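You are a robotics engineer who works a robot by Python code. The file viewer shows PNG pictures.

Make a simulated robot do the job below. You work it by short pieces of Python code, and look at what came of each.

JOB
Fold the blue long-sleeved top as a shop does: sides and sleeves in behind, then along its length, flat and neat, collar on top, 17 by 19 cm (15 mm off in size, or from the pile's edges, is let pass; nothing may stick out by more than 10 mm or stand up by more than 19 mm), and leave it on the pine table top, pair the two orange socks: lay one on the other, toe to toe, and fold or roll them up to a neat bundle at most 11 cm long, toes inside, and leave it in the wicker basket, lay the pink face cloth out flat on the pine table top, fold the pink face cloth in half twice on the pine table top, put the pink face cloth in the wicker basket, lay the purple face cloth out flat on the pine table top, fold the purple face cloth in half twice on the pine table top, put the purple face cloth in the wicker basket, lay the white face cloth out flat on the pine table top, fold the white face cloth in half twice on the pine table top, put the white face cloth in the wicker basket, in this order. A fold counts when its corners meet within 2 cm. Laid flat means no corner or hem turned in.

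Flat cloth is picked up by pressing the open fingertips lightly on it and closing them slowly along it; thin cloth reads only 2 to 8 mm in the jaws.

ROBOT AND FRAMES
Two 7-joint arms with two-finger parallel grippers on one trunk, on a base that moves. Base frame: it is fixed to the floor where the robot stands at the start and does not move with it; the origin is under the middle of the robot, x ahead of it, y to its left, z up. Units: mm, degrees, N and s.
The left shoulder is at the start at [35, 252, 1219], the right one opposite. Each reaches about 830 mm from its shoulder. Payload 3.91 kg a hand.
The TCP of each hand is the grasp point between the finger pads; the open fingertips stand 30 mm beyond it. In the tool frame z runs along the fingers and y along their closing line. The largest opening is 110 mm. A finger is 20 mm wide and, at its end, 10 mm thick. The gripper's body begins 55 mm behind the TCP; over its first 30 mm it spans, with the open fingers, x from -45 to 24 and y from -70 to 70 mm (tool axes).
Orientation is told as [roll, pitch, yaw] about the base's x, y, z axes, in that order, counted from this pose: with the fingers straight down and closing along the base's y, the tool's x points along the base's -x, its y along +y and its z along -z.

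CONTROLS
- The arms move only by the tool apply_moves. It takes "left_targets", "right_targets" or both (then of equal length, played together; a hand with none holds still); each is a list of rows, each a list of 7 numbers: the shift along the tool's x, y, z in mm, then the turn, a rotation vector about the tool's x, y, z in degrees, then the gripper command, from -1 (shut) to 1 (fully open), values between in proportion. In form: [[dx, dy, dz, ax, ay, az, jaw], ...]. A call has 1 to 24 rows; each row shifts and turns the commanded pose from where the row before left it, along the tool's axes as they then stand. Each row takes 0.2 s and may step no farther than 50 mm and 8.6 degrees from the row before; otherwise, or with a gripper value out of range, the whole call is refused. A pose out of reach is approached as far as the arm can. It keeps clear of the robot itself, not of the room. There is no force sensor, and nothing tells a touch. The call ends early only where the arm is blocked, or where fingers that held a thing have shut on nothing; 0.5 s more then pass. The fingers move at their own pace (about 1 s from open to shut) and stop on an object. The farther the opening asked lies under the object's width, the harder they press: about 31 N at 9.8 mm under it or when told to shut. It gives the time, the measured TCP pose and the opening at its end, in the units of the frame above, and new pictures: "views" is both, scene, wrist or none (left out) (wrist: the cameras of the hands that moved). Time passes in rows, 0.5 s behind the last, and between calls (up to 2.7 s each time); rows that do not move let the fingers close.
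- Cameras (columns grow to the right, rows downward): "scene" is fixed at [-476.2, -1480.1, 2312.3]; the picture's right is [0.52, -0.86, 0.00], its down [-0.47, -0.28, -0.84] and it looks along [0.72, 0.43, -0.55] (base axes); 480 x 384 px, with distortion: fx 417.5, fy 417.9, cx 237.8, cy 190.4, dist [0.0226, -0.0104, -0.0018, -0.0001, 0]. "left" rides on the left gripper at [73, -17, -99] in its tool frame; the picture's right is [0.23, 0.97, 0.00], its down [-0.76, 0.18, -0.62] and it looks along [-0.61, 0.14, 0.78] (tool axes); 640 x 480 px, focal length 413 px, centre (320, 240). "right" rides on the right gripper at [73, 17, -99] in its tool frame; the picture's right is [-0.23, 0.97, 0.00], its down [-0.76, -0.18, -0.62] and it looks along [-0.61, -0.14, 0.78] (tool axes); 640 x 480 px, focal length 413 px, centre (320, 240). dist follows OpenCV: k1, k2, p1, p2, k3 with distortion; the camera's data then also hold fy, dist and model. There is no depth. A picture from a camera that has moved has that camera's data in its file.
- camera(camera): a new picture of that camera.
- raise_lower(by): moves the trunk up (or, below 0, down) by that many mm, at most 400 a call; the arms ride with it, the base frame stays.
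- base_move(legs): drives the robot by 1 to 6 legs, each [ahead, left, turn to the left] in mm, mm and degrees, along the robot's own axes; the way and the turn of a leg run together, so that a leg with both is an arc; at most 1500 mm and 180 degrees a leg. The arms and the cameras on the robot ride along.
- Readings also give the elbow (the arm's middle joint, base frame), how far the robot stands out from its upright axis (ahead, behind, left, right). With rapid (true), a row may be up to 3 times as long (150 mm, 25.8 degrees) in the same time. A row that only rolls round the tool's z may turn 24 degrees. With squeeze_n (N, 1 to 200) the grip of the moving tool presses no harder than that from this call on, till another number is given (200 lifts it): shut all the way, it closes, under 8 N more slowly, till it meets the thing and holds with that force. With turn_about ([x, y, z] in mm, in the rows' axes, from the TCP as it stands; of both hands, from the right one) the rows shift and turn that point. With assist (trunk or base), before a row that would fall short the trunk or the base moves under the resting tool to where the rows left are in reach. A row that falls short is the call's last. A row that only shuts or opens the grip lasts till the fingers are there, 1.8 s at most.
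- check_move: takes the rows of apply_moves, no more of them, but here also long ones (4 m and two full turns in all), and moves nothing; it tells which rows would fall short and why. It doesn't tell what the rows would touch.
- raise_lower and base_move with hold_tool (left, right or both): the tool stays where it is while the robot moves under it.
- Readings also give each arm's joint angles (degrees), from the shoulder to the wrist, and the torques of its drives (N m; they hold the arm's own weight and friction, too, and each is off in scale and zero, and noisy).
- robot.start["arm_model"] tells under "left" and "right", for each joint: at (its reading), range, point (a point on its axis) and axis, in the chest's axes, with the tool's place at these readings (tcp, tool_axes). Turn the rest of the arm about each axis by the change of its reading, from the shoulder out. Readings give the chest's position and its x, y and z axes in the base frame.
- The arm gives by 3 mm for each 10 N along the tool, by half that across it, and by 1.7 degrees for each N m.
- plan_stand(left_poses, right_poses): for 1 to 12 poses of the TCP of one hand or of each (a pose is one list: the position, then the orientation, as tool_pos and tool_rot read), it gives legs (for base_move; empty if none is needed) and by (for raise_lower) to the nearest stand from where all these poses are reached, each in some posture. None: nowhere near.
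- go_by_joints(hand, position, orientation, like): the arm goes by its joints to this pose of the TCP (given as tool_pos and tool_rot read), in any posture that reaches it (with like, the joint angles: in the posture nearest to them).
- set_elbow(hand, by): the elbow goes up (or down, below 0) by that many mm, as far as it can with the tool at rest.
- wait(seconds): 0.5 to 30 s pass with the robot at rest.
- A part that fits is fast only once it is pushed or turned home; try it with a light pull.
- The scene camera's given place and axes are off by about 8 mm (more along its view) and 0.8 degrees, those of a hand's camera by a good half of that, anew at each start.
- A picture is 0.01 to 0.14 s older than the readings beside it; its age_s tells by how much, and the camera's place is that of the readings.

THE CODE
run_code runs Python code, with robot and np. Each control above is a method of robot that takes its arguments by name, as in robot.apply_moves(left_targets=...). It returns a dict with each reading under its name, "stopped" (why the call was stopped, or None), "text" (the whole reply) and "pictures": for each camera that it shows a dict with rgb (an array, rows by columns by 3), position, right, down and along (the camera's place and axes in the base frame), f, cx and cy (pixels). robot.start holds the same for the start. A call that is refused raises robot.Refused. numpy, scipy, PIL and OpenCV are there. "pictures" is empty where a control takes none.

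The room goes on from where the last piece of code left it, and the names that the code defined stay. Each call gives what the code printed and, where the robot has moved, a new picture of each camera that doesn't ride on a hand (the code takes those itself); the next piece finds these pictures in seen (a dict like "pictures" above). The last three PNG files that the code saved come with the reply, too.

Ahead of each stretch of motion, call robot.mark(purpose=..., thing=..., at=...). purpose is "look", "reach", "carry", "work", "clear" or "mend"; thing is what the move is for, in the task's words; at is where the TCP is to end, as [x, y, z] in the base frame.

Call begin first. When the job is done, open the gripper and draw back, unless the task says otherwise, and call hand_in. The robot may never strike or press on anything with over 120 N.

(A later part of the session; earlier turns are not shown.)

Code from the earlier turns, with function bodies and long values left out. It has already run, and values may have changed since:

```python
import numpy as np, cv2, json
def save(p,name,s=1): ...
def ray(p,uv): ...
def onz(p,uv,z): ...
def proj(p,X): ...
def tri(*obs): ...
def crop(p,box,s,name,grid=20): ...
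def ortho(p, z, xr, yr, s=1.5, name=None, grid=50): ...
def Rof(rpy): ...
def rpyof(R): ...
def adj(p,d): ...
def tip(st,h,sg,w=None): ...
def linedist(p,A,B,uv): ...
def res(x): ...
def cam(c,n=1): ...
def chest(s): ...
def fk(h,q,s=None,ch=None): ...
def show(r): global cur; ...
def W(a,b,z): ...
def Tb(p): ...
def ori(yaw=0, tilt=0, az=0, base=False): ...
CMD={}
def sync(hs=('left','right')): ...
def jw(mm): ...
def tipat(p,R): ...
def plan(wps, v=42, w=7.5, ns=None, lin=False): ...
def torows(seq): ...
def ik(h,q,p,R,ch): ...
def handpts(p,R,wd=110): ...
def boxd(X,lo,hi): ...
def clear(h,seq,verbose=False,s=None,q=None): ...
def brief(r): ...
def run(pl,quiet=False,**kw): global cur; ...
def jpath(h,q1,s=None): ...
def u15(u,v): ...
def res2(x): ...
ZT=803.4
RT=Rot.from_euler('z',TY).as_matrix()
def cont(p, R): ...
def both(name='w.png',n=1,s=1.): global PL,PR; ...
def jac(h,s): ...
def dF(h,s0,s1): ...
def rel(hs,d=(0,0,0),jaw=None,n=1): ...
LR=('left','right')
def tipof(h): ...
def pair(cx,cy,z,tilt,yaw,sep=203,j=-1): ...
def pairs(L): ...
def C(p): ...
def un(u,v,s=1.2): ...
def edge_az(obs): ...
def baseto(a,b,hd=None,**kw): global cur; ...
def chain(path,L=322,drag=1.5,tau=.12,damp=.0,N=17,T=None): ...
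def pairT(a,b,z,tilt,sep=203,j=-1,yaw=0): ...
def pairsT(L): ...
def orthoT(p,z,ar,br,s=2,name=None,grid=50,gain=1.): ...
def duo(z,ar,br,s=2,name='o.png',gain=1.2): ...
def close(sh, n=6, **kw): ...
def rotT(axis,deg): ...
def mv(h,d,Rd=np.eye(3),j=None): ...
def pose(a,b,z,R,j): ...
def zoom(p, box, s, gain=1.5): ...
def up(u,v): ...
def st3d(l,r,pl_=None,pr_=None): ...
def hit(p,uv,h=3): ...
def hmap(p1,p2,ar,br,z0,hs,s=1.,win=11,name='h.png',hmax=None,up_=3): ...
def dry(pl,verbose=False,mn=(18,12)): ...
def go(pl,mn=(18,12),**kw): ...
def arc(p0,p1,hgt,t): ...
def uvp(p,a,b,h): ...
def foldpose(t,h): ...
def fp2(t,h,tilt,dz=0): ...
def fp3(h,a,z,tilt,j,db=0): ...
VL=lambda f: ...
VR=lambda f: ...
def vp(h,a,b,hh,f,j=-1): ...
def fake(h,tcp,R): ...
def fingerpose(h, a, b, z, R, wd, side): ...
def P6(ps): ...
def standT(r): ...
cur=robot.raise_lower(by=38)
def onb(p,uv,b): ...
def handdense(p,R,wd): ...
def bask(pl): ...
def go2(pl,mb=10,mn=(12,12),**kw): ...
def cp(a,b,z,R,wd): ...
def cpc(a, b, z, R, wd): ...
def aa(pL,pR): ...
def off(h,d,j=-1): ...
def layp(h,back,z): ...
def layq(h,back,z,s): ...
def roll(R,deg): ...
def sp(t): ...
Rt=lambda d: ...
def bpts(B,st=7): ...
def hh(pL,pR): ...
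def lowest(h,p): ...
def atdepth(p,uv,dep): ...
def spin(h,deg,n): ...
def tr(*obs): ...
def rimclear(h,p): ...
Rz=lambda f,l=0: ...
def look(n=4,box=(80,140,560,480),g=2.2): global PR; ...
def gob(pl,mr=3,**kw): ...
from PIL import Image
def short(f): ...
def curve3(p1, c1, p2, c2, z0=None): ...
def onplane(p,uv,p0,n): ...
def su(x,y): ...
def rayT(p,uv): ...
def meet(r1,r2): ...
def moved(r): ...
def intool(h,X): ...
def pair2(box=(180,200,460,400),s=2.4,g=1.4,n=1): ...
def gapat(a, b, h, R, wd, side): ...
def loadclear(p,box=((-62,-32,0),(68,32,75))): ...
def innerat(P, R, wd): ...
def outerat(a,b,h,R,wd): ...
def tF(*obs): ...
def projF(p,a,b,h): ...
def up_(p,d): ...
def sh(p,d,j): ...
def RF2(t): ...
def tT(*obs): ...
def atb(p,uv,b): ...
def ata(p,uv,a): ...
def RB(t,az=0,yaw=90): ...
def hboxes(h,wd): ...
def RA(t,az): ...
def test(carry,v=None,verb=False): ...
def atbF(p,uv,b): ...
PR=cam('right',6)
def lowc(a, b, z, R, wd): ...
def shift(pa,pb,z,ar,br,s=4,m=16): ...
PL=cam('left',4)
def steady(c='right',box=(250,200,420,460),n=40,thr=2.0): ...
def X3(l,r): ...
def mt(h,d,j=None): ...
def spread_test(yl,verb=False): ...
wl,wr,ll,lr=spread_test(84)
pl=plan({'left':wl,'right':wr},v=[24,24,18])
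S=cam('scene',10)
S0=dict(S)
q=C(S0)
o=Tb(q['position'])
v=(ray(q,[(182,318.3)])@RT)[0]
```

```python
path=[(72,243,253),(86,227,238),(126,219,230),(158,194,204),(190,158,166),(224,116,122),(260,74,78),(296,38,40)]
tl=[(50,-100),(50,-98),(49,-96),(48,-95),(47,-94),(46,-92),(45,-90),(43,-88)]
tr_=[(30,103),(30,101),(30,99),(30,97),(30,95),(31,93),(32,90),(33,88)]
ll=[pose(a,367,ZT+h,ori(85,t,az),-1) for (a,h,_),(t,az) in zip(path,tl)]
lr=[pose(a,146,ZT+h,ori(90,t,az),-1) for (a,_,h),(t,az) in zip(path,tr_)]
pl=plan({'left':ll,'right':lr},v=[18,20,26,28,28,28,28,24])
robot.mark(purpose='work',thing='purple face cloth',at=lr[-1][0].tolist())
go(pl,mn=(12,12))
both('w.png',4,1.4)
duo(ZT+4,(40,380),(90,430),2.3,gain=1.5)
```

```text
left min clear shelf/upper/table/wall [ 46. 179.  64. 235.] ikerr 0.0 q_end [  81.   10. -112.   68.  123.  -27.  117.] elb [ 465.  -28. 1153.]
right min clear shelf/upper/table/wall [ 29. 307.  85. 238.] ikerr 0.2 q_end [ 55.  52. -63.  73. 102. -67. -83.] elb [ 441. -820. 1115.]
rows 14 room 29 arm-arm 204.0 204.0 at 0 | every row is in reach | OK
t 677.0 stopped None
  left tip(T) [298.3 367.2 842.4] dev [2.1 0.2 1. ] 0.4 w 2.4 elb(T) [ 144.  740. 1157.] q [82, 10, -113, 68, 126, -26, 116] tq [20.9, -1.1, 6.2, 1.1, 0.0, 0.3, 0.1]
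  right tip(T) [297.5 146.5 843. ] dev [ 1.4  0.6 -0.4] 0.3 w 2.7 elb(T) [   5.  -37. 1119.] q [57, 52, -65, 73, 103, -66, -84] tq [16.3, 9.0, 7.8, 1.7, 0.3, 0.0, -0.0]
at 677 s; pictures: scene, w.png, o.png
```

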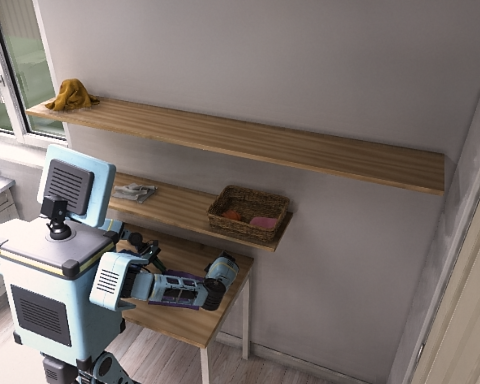

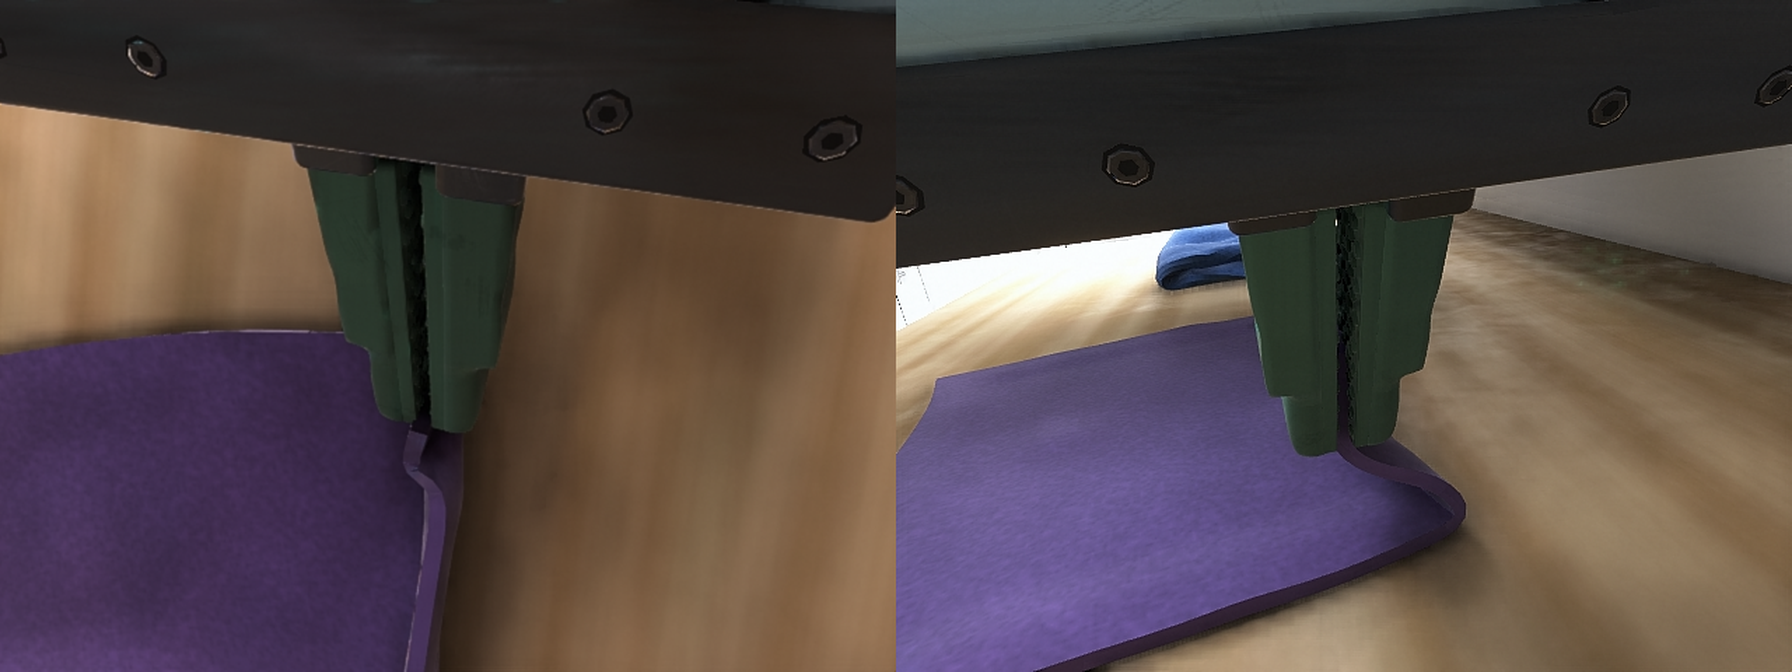

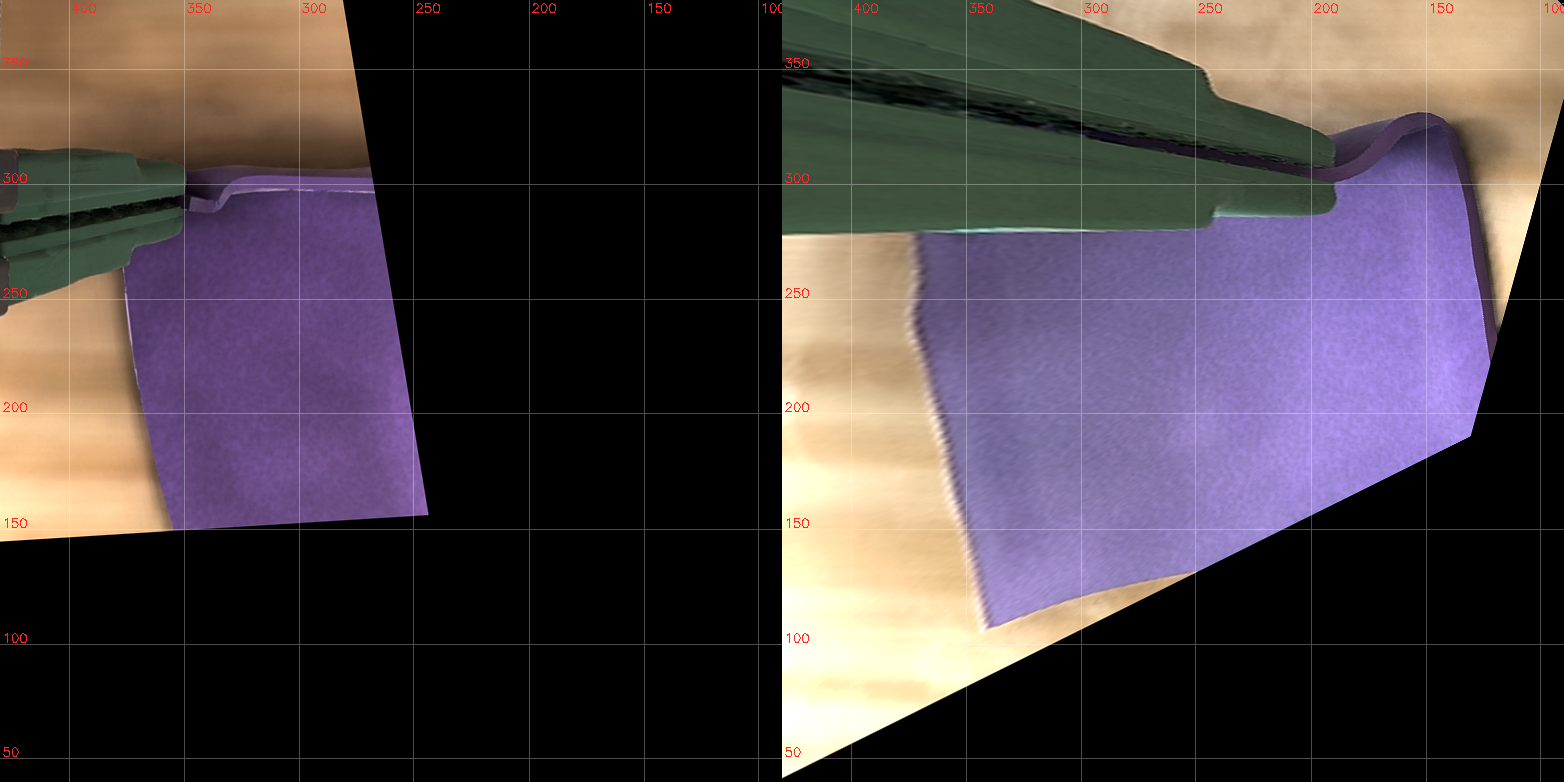

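```python
ll=[pose(322,369,ZT+24,ori(88,42,-86),-1),pose(339,372,ZT+15,ori(91,41,-84),-1)]
lr=[pose(342,149,ZT+27,ori(94,30,88),-1),pose(373,152,ZT+14,ori(98,26,88),-1)]
pl=plan({'left':ll,'right':lr},v=[22,16])
go(pl,mn=(12,12),quiet=True)
both('w.png',2,1.4)
```

```text
left min clear shelf/upper/table/wall [ 49. 367.  46. 200.] ikerr 0.3 q_end [  78.    4. -110.   52.  128.  -31.  113.] elb [ 465.  -61. 1135.]
right min clear shelf/upper/table/wall [ 36. 435.  75. 159.] ikerr 0.0 q_end [ 65.  35. -68.  45.  97. -71. -98.] elb [ 503. -730. 1113.]
rows 5 room 36 arm-arm 205.0 204.0 at 2 | every row is in reach | OK
at 679 s; pictures: scene, w.png
```

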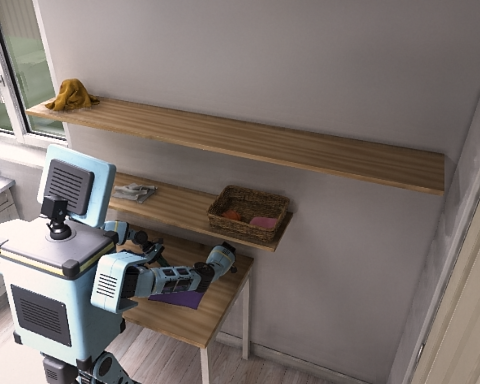

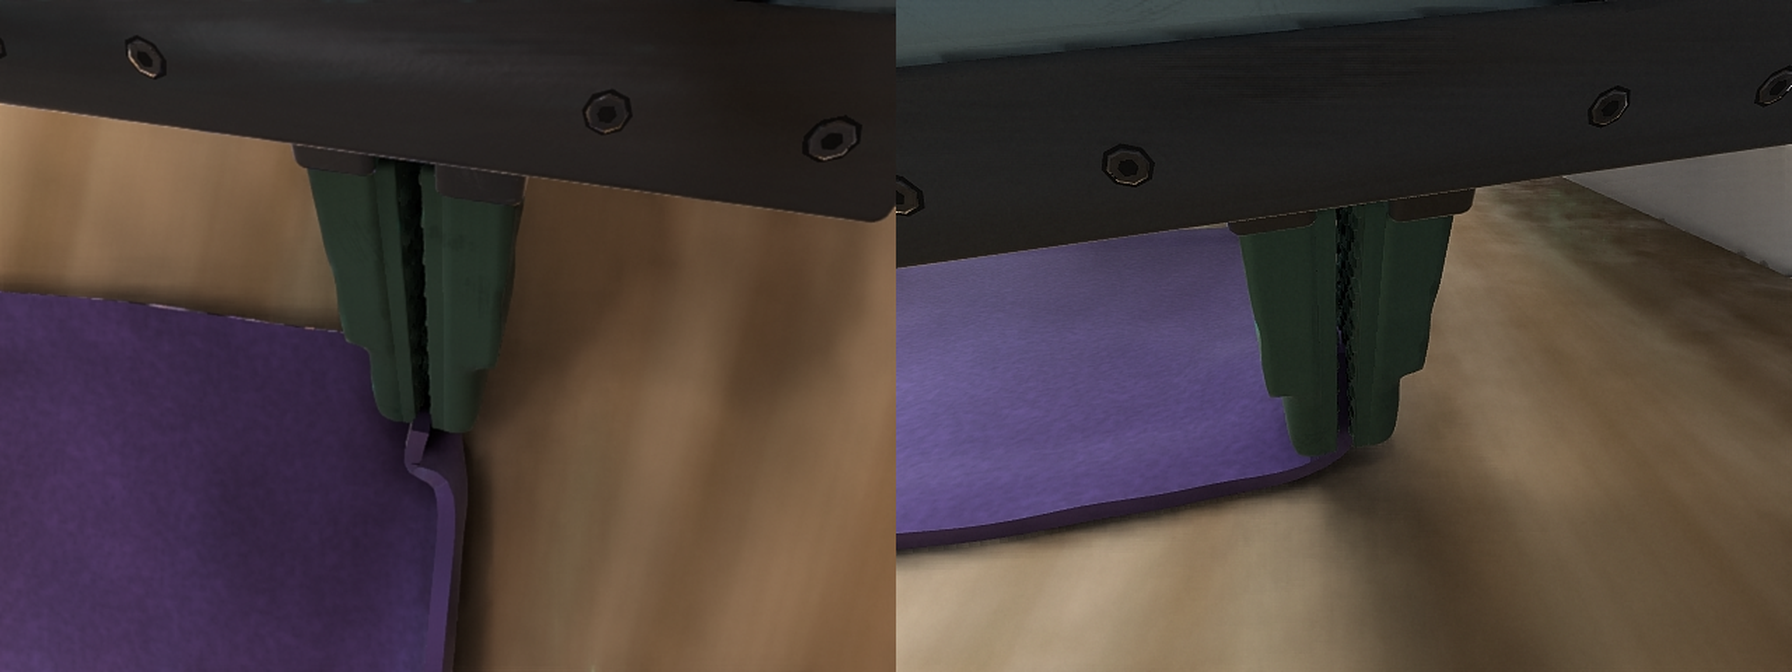

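```python
both('w.png',2); brief(cur)
PS=cam('scene',3); crop(PS,(180,100,360,244),5,'s.png')
duo(ZT+3,(60,440),(60,440),1.8)
```

```text
t 678.7 stopped None
  left tip(T) [341.6 372.  820.1] dev [2.5 0.1 1.6] 0.3 w 2.4 elb(T) [ 136.  709. 1133.] q [77, 4, -109, 52, 127, -32, 113] tq [22.1, -1.7, 5.3, 1.1, 0.1, 0.4, 0.2]
  right tip(T) [373.7 152.4 817.3] dev [ 0.8  0.5 -0.1] 0.3 w 2.7 elb(T) [  78.   45. 1112.] q [65, 34, -67, 44, 96, -71, -98] tq [20.7, 6.1, 5.4, 2.4, 0.2, 0.2, -0.0]
at 679 s; pictures: w.png, s.png, o.png
```

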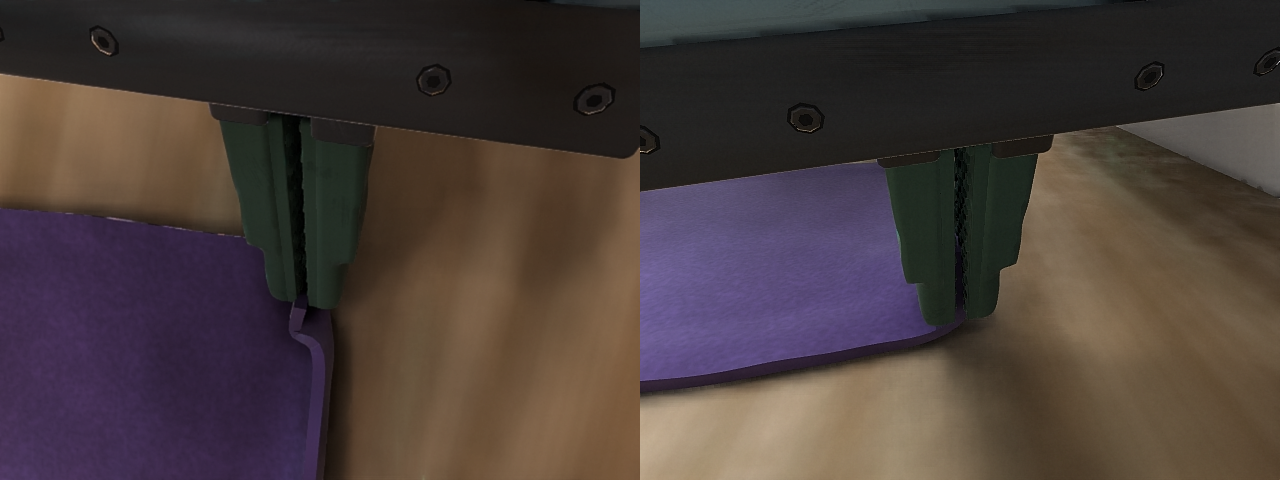

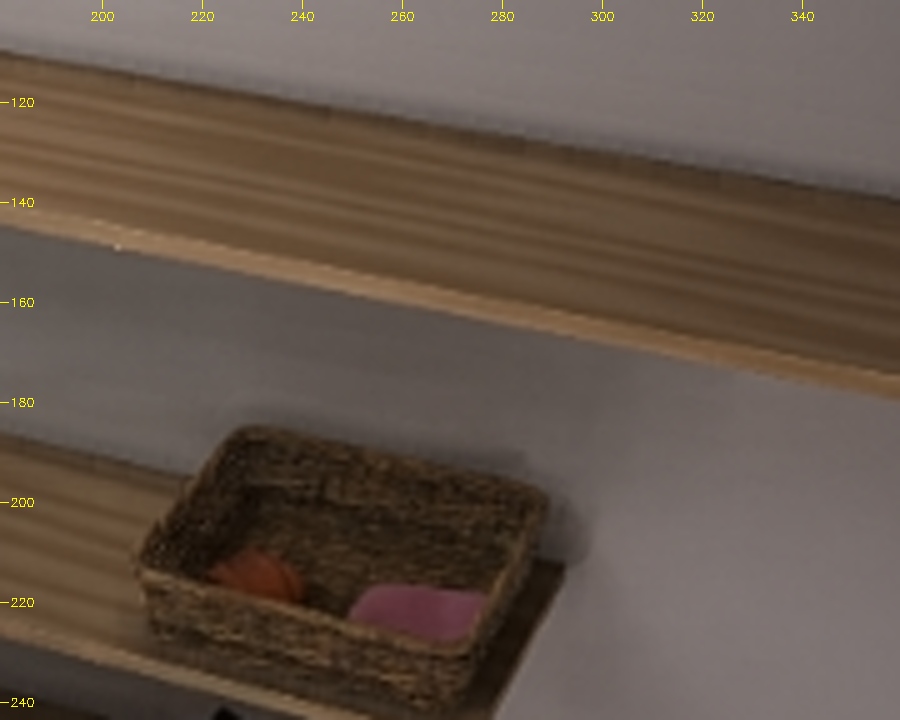

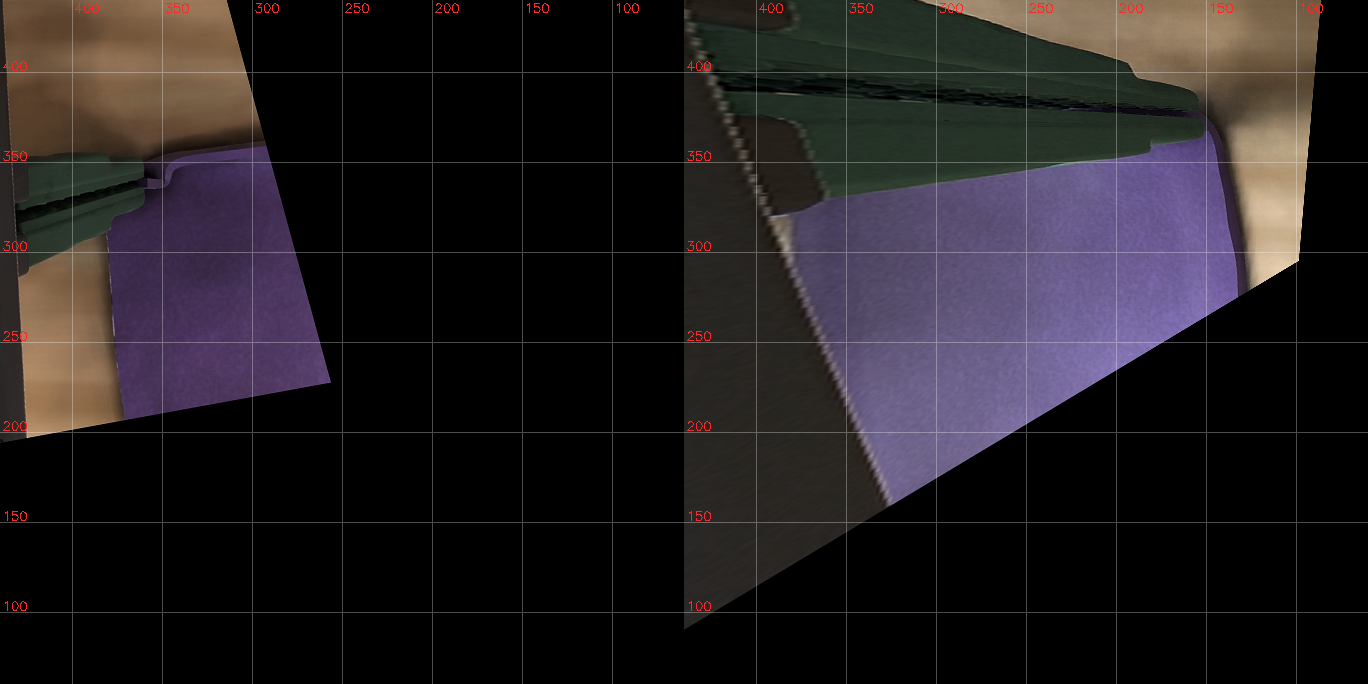

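```python
save(PS,'s.png',2.4)
crop(PS,(100,240,280,384),6,'s2.png')
for h in LR: print(h,np.round(RT.T@CMD[h][1],2))
```

```text
left [[-0.01 -1.    0.07]
 [-0.76 -0.04 -0.65]
 [ 0.65 -0.06 -0.75]]
right [[ 0.14 -0.99  0.02]
 [-0.89 -0.12  0.44]
 [-0.43 -0.08 -0.9 ]]
at 679 s; pictures: s.png, s2.png
```

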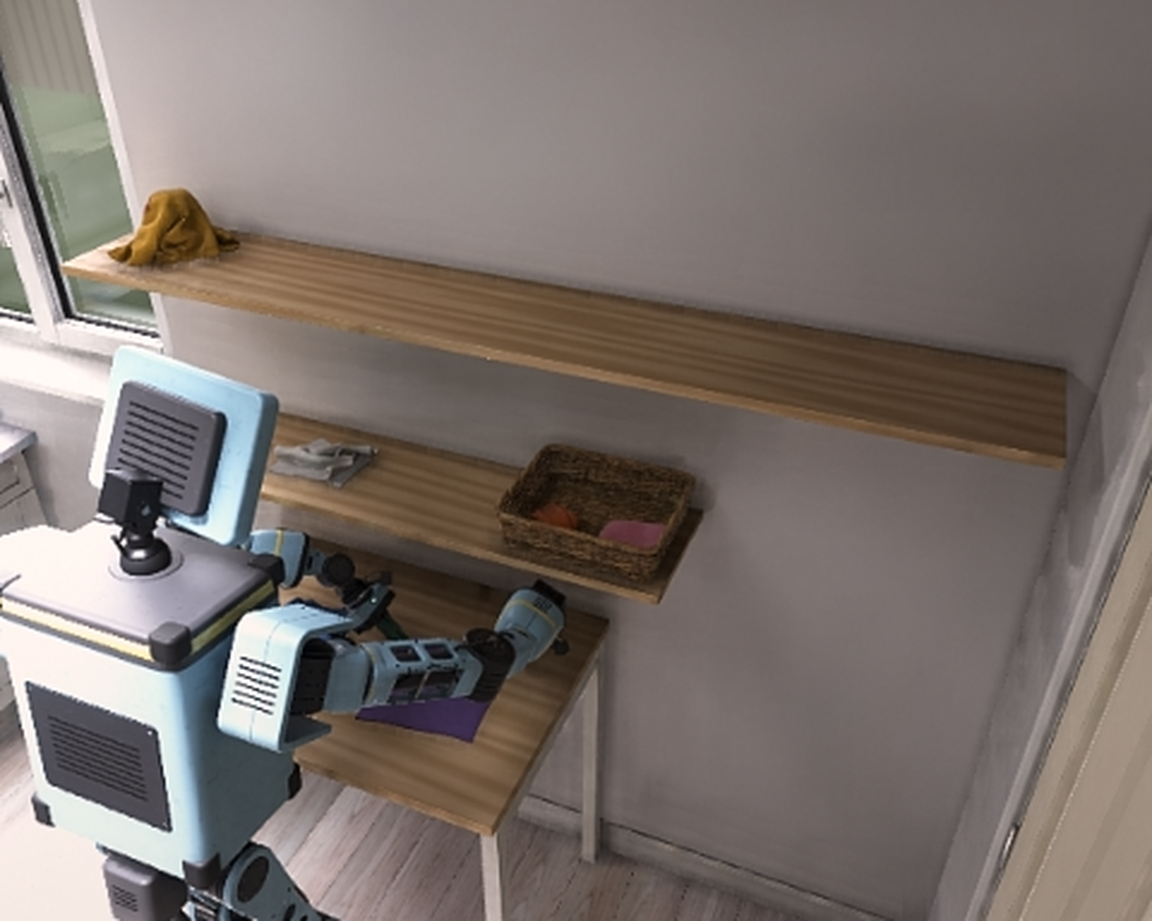

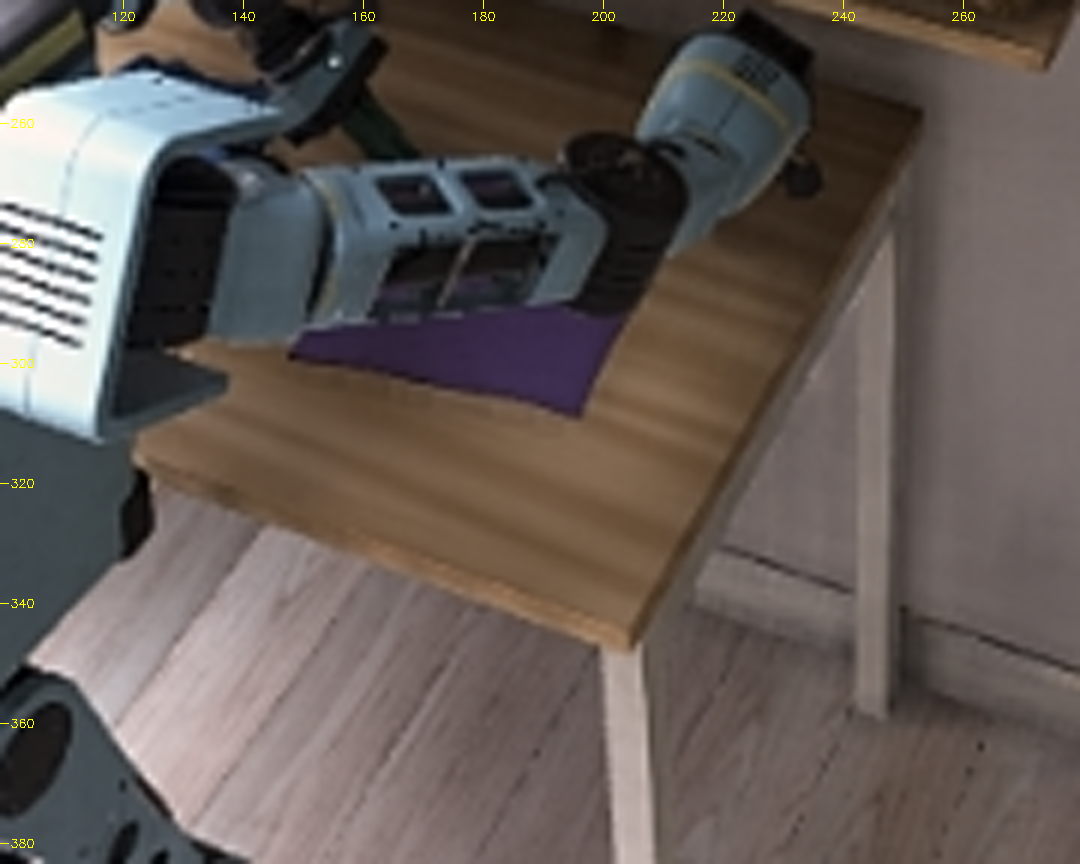

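```python
u=np.array([np.cos(np.radians(10)),np.sin(np.radians(10)),0])
RL=CMD['left'][1];RR=CMD['right'][1]
wl=[mv('left',7*u),mv('left',22*u+[0,0,2],j=jw(32)),mv('left',27*u+[0,0,28],j=jw(32))]
wr=[mv('right',1*u),mv('right',16*u+[0,0,2],j=jw(32)),mv('right',22*u+[0,0,28],j=jw(32))]
pl=plan({'left':wl,'right':wr},ns=[1,4,3])
if dry(pl,mn=(12,12)):
    robot.mark(purpose='clear',thing='purple face cloth',at=wr[-1][0].tolist())
    run(pl)
    both('w.png',2);duo(ZT+3,(60,440),(60,440),1.8)
```

```text
left min clear shelf/upper/table/wall [ 25. 379.  46. 173.] ikerr 0.3 q_end [  79.    4. -107.   48.  129.  -37.  111.] elb [ 469.  -67. 1145.]
right min clear shelf/upper/table/wall [  8. 413.  75. 137.] ikerr 0.3 q_end [ 69.  32. -67.  40.  96. -74. -99.] elb [ 517. -713. 1126.]
rows 8 room 8 arm-arm 205.0 204.0 at 8 | every row is in reach | NOT OK
at 679 s; pictures: scene
```

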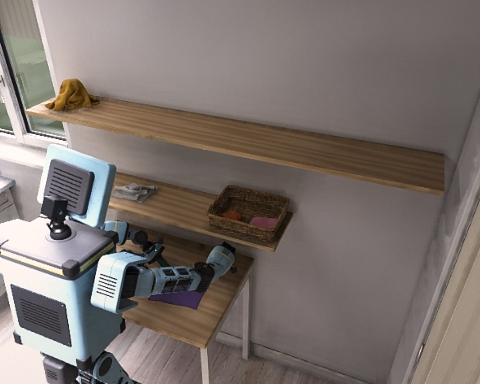

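```python
R2=ori(98,34,92)
wr[2]=(tipat(tipof('right')+RT@(20*u+[0,0,27]),R2),R2,jw(32))
pl=plan({'left':wl,'right':wr},ns=[1,4,3])
if dry(pl,mn=(12,12)):
    robot.mark(purpose='clear',thing='purple face cloth',at=wr[-1][0].tolist())
    run(pl)
    both('w.png',2);duo(ZT+3,(60,440),(60,440),1.8)
```

```text
left min clear shelf/upper/table/wall [ 25. 379.  46. 173.] ikerr 0.3 q_end [  79.    4. -107.   48.  129.  -37.  111.] elb [ 469.  -67. 1145.]
right min clear shelf/upper/table/wall [ 15. 406.  75. 135.] ikerr 0.3 q_end [  71.   25.  -63.   21.  102.  -80. -112.] elb [ 530. -676. 1129.]
rows 8 room 15 arm-arm 205.0 204.0 at 6 | every row is in reach | OK
t 680.8 stopped None
  left tip(T) [367.9 377.3 847.3] dev [2.2 0.7 0.9] 0.3 w 32.1 elb(T) [ 141.  704. 1143.] q [79, 4, -106, 47, 128, -37, 111] tq [22.9, -2.1, 6.1, 1.0, 0.4, 0.2, 0.0]
  right tip(T) [393.5 156.2 843.9] dev [ 0.8  0.7 -0.5] 0.4 w 32.1 elb(T) [ 115.   98. 1131.] q [71, 24, -62, 18, 101, -81, -114] tq [23.0, 3.5, 3.5, 2.6, 0.5, -0.2, 0.0]
at 681 s; pictures: scene, w.png, o.png
```

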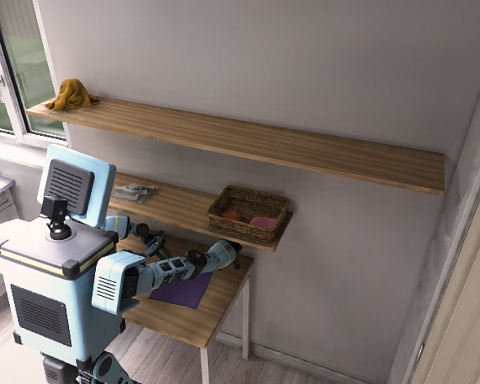

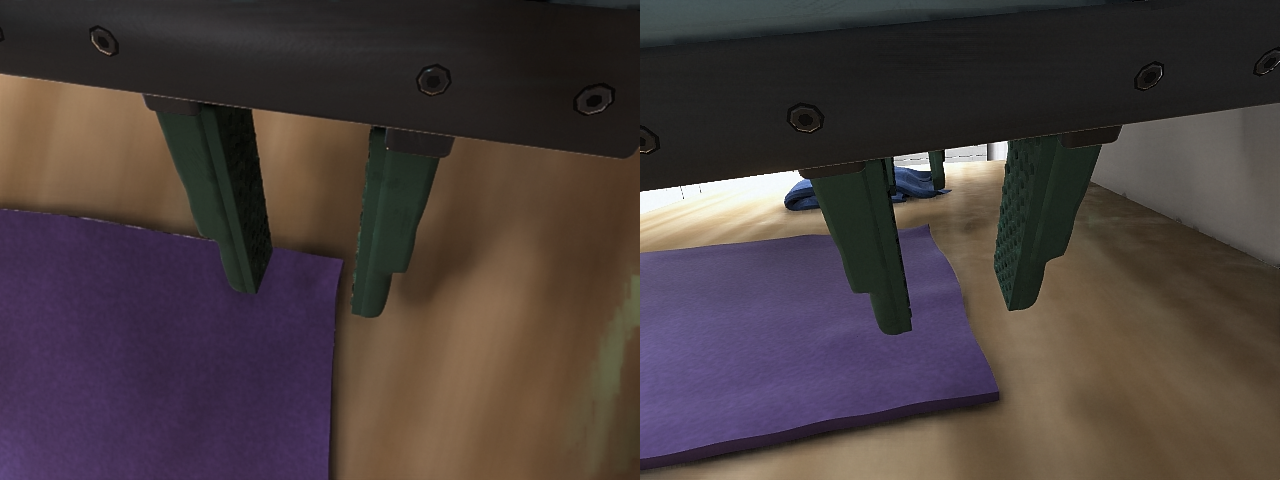

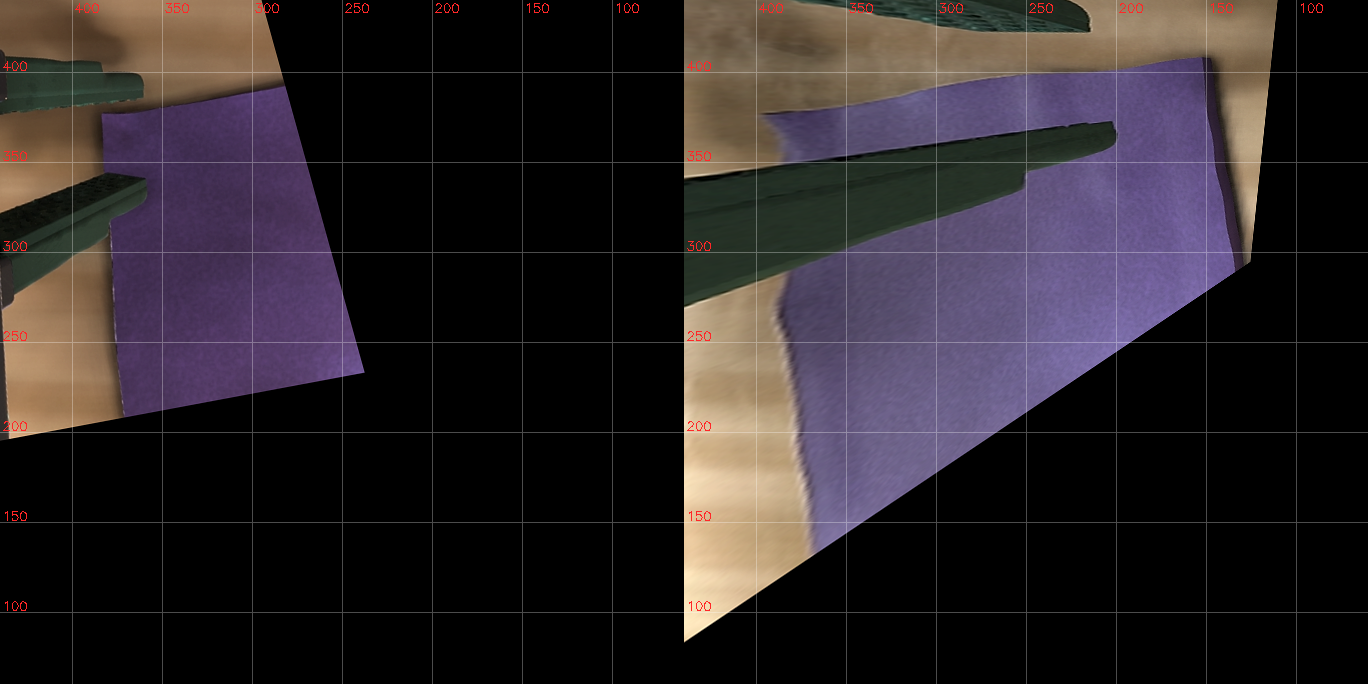

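```python
PS0=PS;PS=cam('scene',6)
Image.fromarray(np.hstack([orthoT(p,ZT+3,(40,460),(40,440),1.6,gain=1.6) for p in (PS0,PS)])).save('s.png')
Image.fromarray(zoom(PR,(0,160,420,480),3,1.2)).save('x.png')
print(hit(PL,[(342,260)],4),hit(PR,[(359,394),(288,226)],4))
print(st3d((342,260),(288,226)))
```

```text
[[376.8 383.5]] [[408.3 149.5]
 [377.4 383.9]]
(array([377.1, 383.5,   4.1]), 0.3)
at 681 s; pictures: s.png, x.png
```

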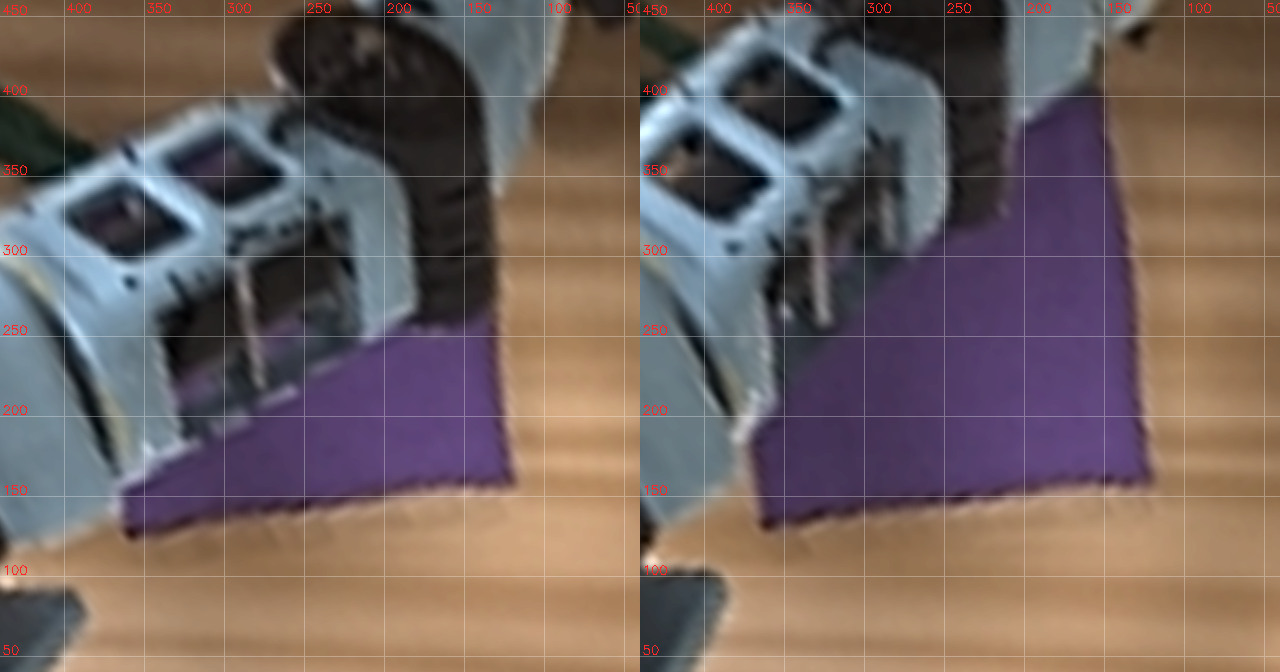

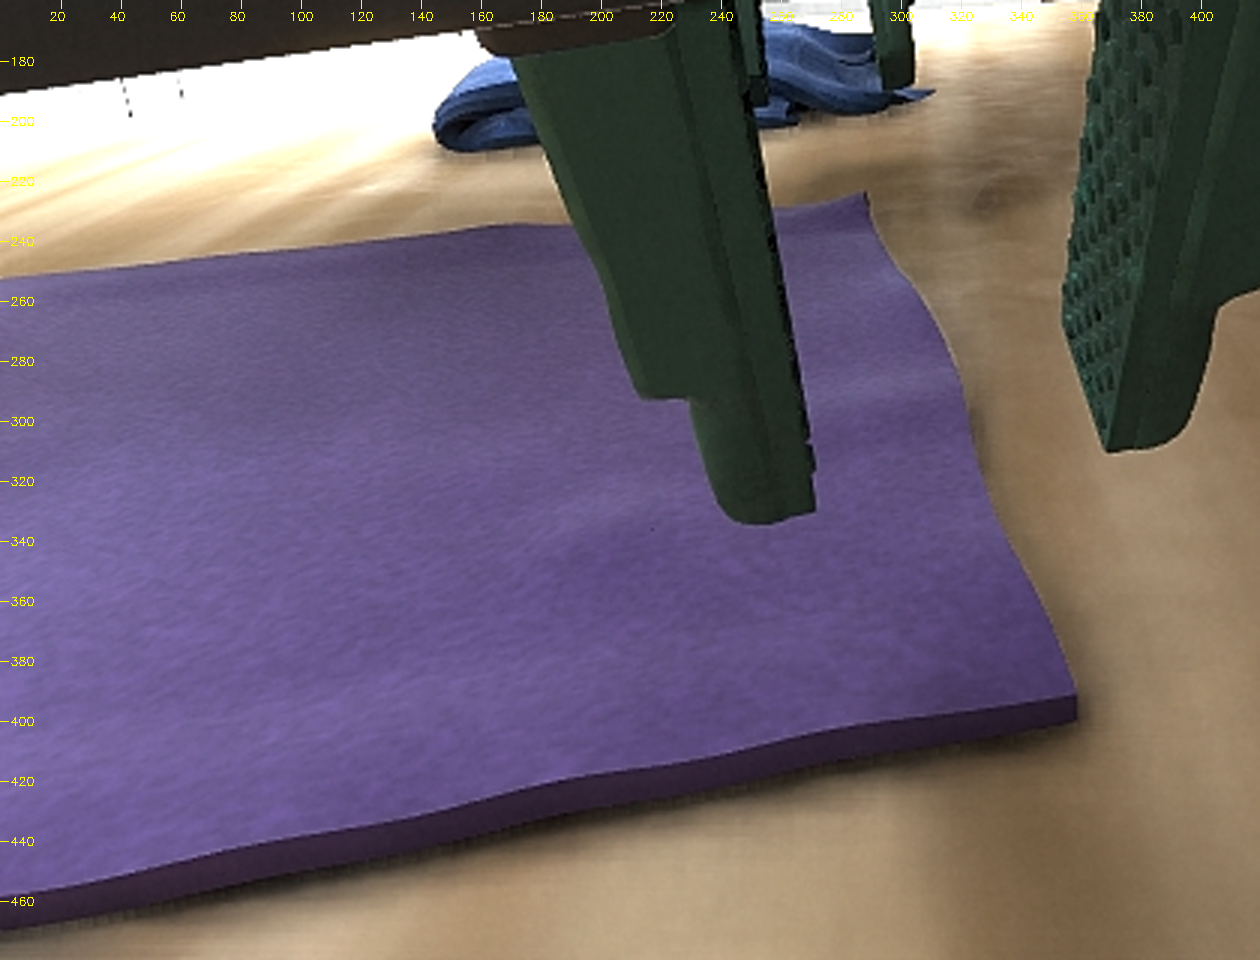

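```python
th=6.5;u=np.array([np.cos(np.radians(th)),np.sin(np.radians(th))]);v=np.array([-u[1],u[0]])
FLc=np.array([377,383.5]);FRc=np.array([408.3,149.5]);NLc=np.array([130,363.]);NRc=np.array([158,118.])
def RLf(ti,fw,yaw=None): return rotT((-v[0],-v[1],0),fw)@ori(90+th if yaw is None else yaw,ti,th-90)
def RRf(ti,fw): return rotT((-v[0],-v[1],0),fw)@ori(90+th,ti,th+90)
print(np.round(RT.T@RLf(15,28),2))
gl=FLc-8*u-14*v;gr=FRc-8*u+15*v
pL=cpc(*gl,ZT-0.5,RLf(16,0),32);pR=cpc(*gr,ZT-0.5,RRf(20,0),32)
eL=NLc+15*u-7*v;eR=NRc+15*u+22*v
sL=gl-13*u;sR=gr-13*u
prof=[(0.06,22,8),(0.2,58,20),(0.38,82,27),(0.56,84,28),(0.75,62,28),(0.9,36,28),(1,16,28)]
wl=[pose(*(sL+(eL-sL)*f),ZT+h,RLf(16,fw),-1) for f,h,fw in prof]
wr=[pose(*(sR+(eR-sR)*f),ZT+h,RRf(20-5*f,fw),-1) for f,h,fw in prof]
_=clear('left',[pL]+wl,True);_=clear('right',[pR]+wr,True)
print([hh(a,b) for a,b in zip([pL]+wl,[pR]+wr)])
print([j['range'] for j in robot.start['arm_model']['left']['joints']] if 'joints' in robot.start['arm_model']['left'] else robot.start['arm_model']['left'])
```

```text
[[-0.01 -0.88  0.48]
 [-0.97 -0.1  -0.21]
 [ 0.23 -0.47 -0.85]]
[370. 377. 834.] [ 28. 403.  71. 163.  10.] [  75.  -23. -120.    5.  124.  -58.  120.] [ 104.  572. 1136.]
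[340. 374. 854.] [ 40. 417.  81. 201.  59.] [  72.  -23. -100.    2.  101.  -57.  114.] [  90.  555. 1127.]
[305. 372. 888.] [ 40. 415.  99. 203. 131.] [ 72. -23. -94.   2.  99. -52. 101.] [  91.  554. 1129.]
[263. 370. 911.] [ 31. 408. 112. 199. 201.] [ 73. -23. -91.   2. 106. -50.  84.] [  94.  554. 1135.]
[225. 369. 913.] [ 37. 411. 112. 202. 251.] [ 72. -23. -90.   2. 114. -53.  72.] [  93.  554. 1132.]
[184. 367. 891.] [ 73. 432.  90. 222. 293.] [ 68. -23. -89.   2. 122. -53.  59.] [  83.  554. 1114.]
[153. 365. 865.] [111. 455.  64. 246. 332.] [ 64. -23. -87.   2. 133. -54.  43.] [  71.  554. 1094.]
[131. 364. 845.] [144. 474.  44. 270. 371.] [ 60. -23. -85.   2. 145. -57.  29.] [  60.  554. 1078.]
left min clear shelf/upper/table/wall [ 28. 403.  44. 163.] ikerr 371.1 q_end [ 60. -23. -85.   2. 145. -57.  29.] elb [ 411. -226. 1078.]
[400. 153. 834.] [ 22. 403.  74. 126.   0.] [  72.   18.  -70.   17.   92.  -74. -105.] [ 123.  129. 1126.]
[370. 150. 853.] [ 35. 430.  83. 165.   0.] [ 65.  39. -70.  59.  89. -65. -87.] [  63.   19. 1117.]
[334. 147. 888.] [ 31. 426. 102. 214.   0.] [ 60.  54. -69.  85.  82. -53. -76.] [   7.  -43. 1132.]
[292. 144. 911.] [ 63. 429. 116. 265.   0.] [ 56.  64. -69. 101.  74. -45. -67.] [ -38.  -78. 1151.]
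[253. 140. 913.] [ 96. 439. 117. 306.   0.] [ 53.  70. -69. 110.  68. -42. -60.] [ -66.  -95. 1165.]
[212. 137. 891.] [140. 467.  95. 347.   0.] [ 48.  74. -71. 116.  59. -38. -53.] [ -89. -104. 1172.]
[179. 134. 865.] [182. 493.  70. 380.   0.] [ 42.  76. -73. 118.  50. -34. -47.] [-104. -107. 1172.]
[158. 132. 845.] [211. 510.  50. 401.   0.] [ 38.  76. -74. 118.  43. -31. -42.] [-112. -108. 1169.]
right min clear shelf/upper/table/wall [ 22. 403.  50. 126.] ikerr 0.3 q_end [ 38.  76. -74. 118.  43. -31. -42.] elb [ 338. -907. 1169.]
[140, 141, 141, 142, 142, 142, 142, 142]
{'at': [112.96, 7.28, -103.88, 79.16, -80.78, 78.39, -110.01], 'range': [[-66.0, 170.0], [-23.0, 147.0], [-147.0, 147.0], [2.0, 144.0], [-164.0, 164.0], [-115.0, 115.0], [-172.0, 172.0]], 'point': [[20.0, 182.0, 0.0], [20.0, 252.0, 0.0], [111.2, 264.7, 38.6], [330.2, 265.3, 123.6], [392.8, 183.8, 126.4], [471.1, -8.8, 106.2], [486.5, -9.0, 53.4]], 'axis': [[0.0, -1.0, 0.0], [-0.3901, 0.0, 0.9208], [-0.9133, -0.1267, -0.387], [0.3508, 0.2379, -0.9057], [-0.375, 0.9219, 0.097], [0.9032, 0.3398, 0.2622], [-0.28, 0.0035, 0.96]], 'slides': [False, False, False, False, False, False, False], 'tcp': [524.3, -9.4, -76.2], 'tool_axes': [[-0.96, 0.0026, -0.28], [0.0035, 1.0, -0.0026], [0.28, -0.0035, -0.96]]}
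at 681 s; pictures: none, as the robot has not moved
```

```python
for ti in (18,22,26,30):
    pL=cpc(*(FLc-8*u-16*v),ZT-0.5,RLf(ti,0),32);pR=cpc(*(FRc-8*u+16*v),ZT-0.5,RRf(ti,0),32)
    print(ti);dry(plan({'left':[pL],'right':[pR]},ns=[6]),mn=(12,12))
```

```text
18
left min clear shelf/upper/table/wall [ 19. 374.  69. 163.] ikerr 7.6 q_end [  76.  -20. -119.   13.  123.  -55.  122.] elb [ 448. -210. 1131.]
right min clear shelf/upper/table/wall [ 14. 404.  76. 127.] ikerr 0.2 q_end [  71.   21.  -71.   24.   90.  -74. -100.] elb [ 533. -651. 1124.]
rows 6 room 15 arm-arm 205.0 142.0 at 6 | left hand would fall short: row 6 (row 6: the arm is stretched; short by 6.0 mm and 3.0 degrees; the last pose is in reach with the trunk moved by -100.0 mm; with assist the robot looks for a place from which the rows are in reach) | NOT OK
22
left min clear shelf/upper/table/wall [ 22. 376.  65. 164.] ikerr 2.6 q_end [  75.  -19. -114.   10.  123.  -54.  118.] elb [ 450. -199. 1129.]
right min clear shelf/upper/table/wall [ 14. 397.  73. 126.] ikerr 1.6 q_end [  73.   16.  -66.   11.   92.  -75. -110.] elb [ 539. -623. 1130.]
rows 6 room 15 arm-arm 205.0 158.0 at 6 | left hand would fall short: row 6 (row 6: the arm is stretched; short by 3.0 mm and 2.0 degrees; the last pose is in reach with the trunk moved by -50.0 mm; with assist the robot looks for a place from which the rows are in reach)
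right hand would fall short: row 6 (row 6: the arm is stretched; short by 7.0 mm and 2.0 degrees; the last pose is in reach with the trunk moved by -50.0 mm; with assist the robot looks for a place from which the rows are in reach) | NOT OK
26
left min clear shelf/upper/table/wall [ 25. 379.  60. 164.] ikerr 0.1 q_end [  76.  -14. -113.   19.  125.  -49.  118.] elb [ 459. -170. 1132.]
right min clear shelf/upper/table/wall [ 14. 391.  65. 125.] ikerr 7.7 q_end [  70.   18.  -52.   14.   82.  -78. -110.] elb [ 541. -619. 1134.]
rows 6 room 15 arm-arm 205.0 175.0 at 6 | right hand would fall short: row 3, 5 (row 3: the arm is stretched; short by 7.0 mm and 1.0 degrees; the last pose is in reach with the trunk moved by -100.0 mm; with assist the robot looks for a place from which the rows are in reach) | NOT OK
30
left min clear shelf/upper/table/wall [ 25. 380.  55. 165.] ikerr 0.1 q_end [  77.  -10. -112.   26.  126.  -46.  117.] elb [ 463. -147. 1131.]
right min clear shelf/upper/table/wall [ 14. 391.  57. 124.] ikerr 13.8 q_end [  69.   18.  -45.   14.   79.  -80. -112.] elb [ 540. -625. 1134.]
rows 6 room 14 arm-arm 205.0 187.0 at 6 | right hand would fall short: row 2, 3, 4, 6 (row 2: the arm is stretched; short by 7.0 mm and 1.0 degrees; the last pose is in reach with the trunk moved by -100.0 mm; with assist the robot looks for a place from which the rows are in reach) | NOT OK
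at 681 s; pictures: scene
```

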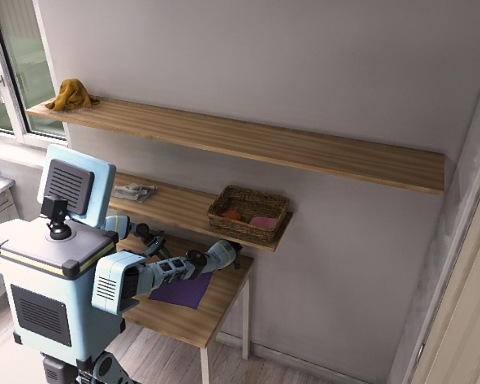

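```python
gl=FLc-8*u-16*v;gr=FRc-8*u+14.5*v
pL=cpc(*gl,ZT-0.5,RLf(27,0),32);pR=cpc(*gr,ZT-0.5,RRf(16,0),32)
mL=cpc(*gl,ZT+12,RLf(29,0),32);mR=cpc(*gr,ZT+12,RRf(22,0),32)
pl=plan({'left':[mL,pL],'right':[mR,pR]},ns=[3,2])
if dry(pl,mn=(12,12)):
    robot.mark(purpose='reach',thing='purple face cloth',at=pR[0].tolist())
    run(pl);pair2((120,180,520,420),1.7)
```

```text
left min clear shelf/upper/table/wall [ 24. 379.  59. 165.] ikerr 0.1 q_end [  77.  -13. -113.   22.  125.  -48.  118.] elb [ 461. -163. 1132.]
right min clear shelf/upper/table/wall [ 14. 402.  77. 126.] ikerr 0.2 q_end [ 71.  22. -72.  27.  89. -73. -98.] elb [ 532. -657. 1124.]
rows 5 room 14 arm-arm 205.0 164.0 at 5 | every row is in reach | OK
t 682.2 stopped None
  left tip(T) [373.4 367.  810.9] dev [2.4 0.4 3.6] 0.5 w 31.8 elb(T) [ 117.  608. 1133.] q [76, -14, -112, 20, 124, -49, 118] tq [19.1, -3.8, 2.1, -0.0, 0.0, -0.1, 0.1]
  right tip(T) [399.5 164.1 807.7] dev [0.9 1.1 2.1] 0.2 w 31.8 elb(T) [ 117.  115. 1124.] q [71, 21, -71, 26, 88, -73, -98] tq [18.5, 2.8, 2.3, 1.7, -0.2, -0.0, -0.0]
at 682 s; pictures: scene, x.png
```

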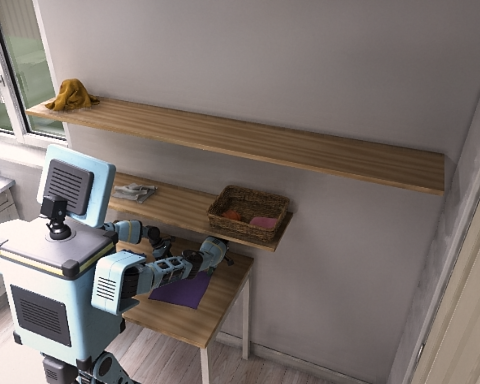

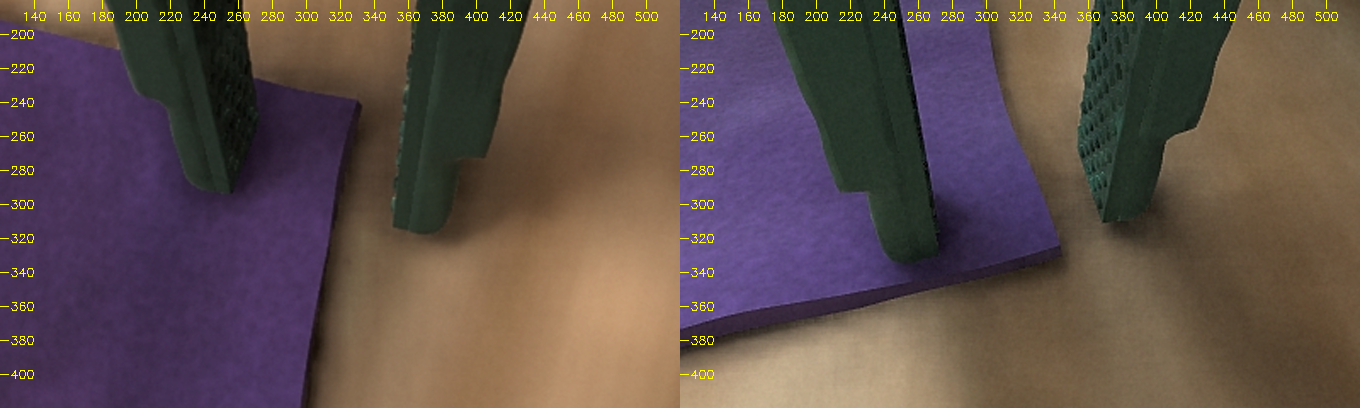

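```python
robot.mark(purpose='reach',thing='purple face cloth',at=(CMD['right'][0]+RT@np.r_[-13*u,0]).tolist())
close({'left':np.r_[-13*u,0],'right':np.r_[-13*u,0]},7);pair2((120,180,520,420),1.7)
```

```text
t 683.8 stopped None
  left tip(T) [362.1 366.  810.9] dev [3.9 0.9 3.5] 0.6 w 2.1 elb(T) [ 129.  635. 1142.] q [79, -9, -114, 33, 122, -44, 126] tq [18.1, -3.4, 2.9, 0.1, 0.1, -0.4, 0.0]
  right tip(T) [387.8 163.1 807.7] dev [1.8 1.6 2.2] 0.4 w 2.7 elb(T) [ 104.   82. 1124.] q [70, 27, -76, 38, 91, -71, -92] tq [17.7, 5.4, 3.6, 1.6, -0.3, -0.3, -0.1]
at 684 s; pictures: scene, x.png
```

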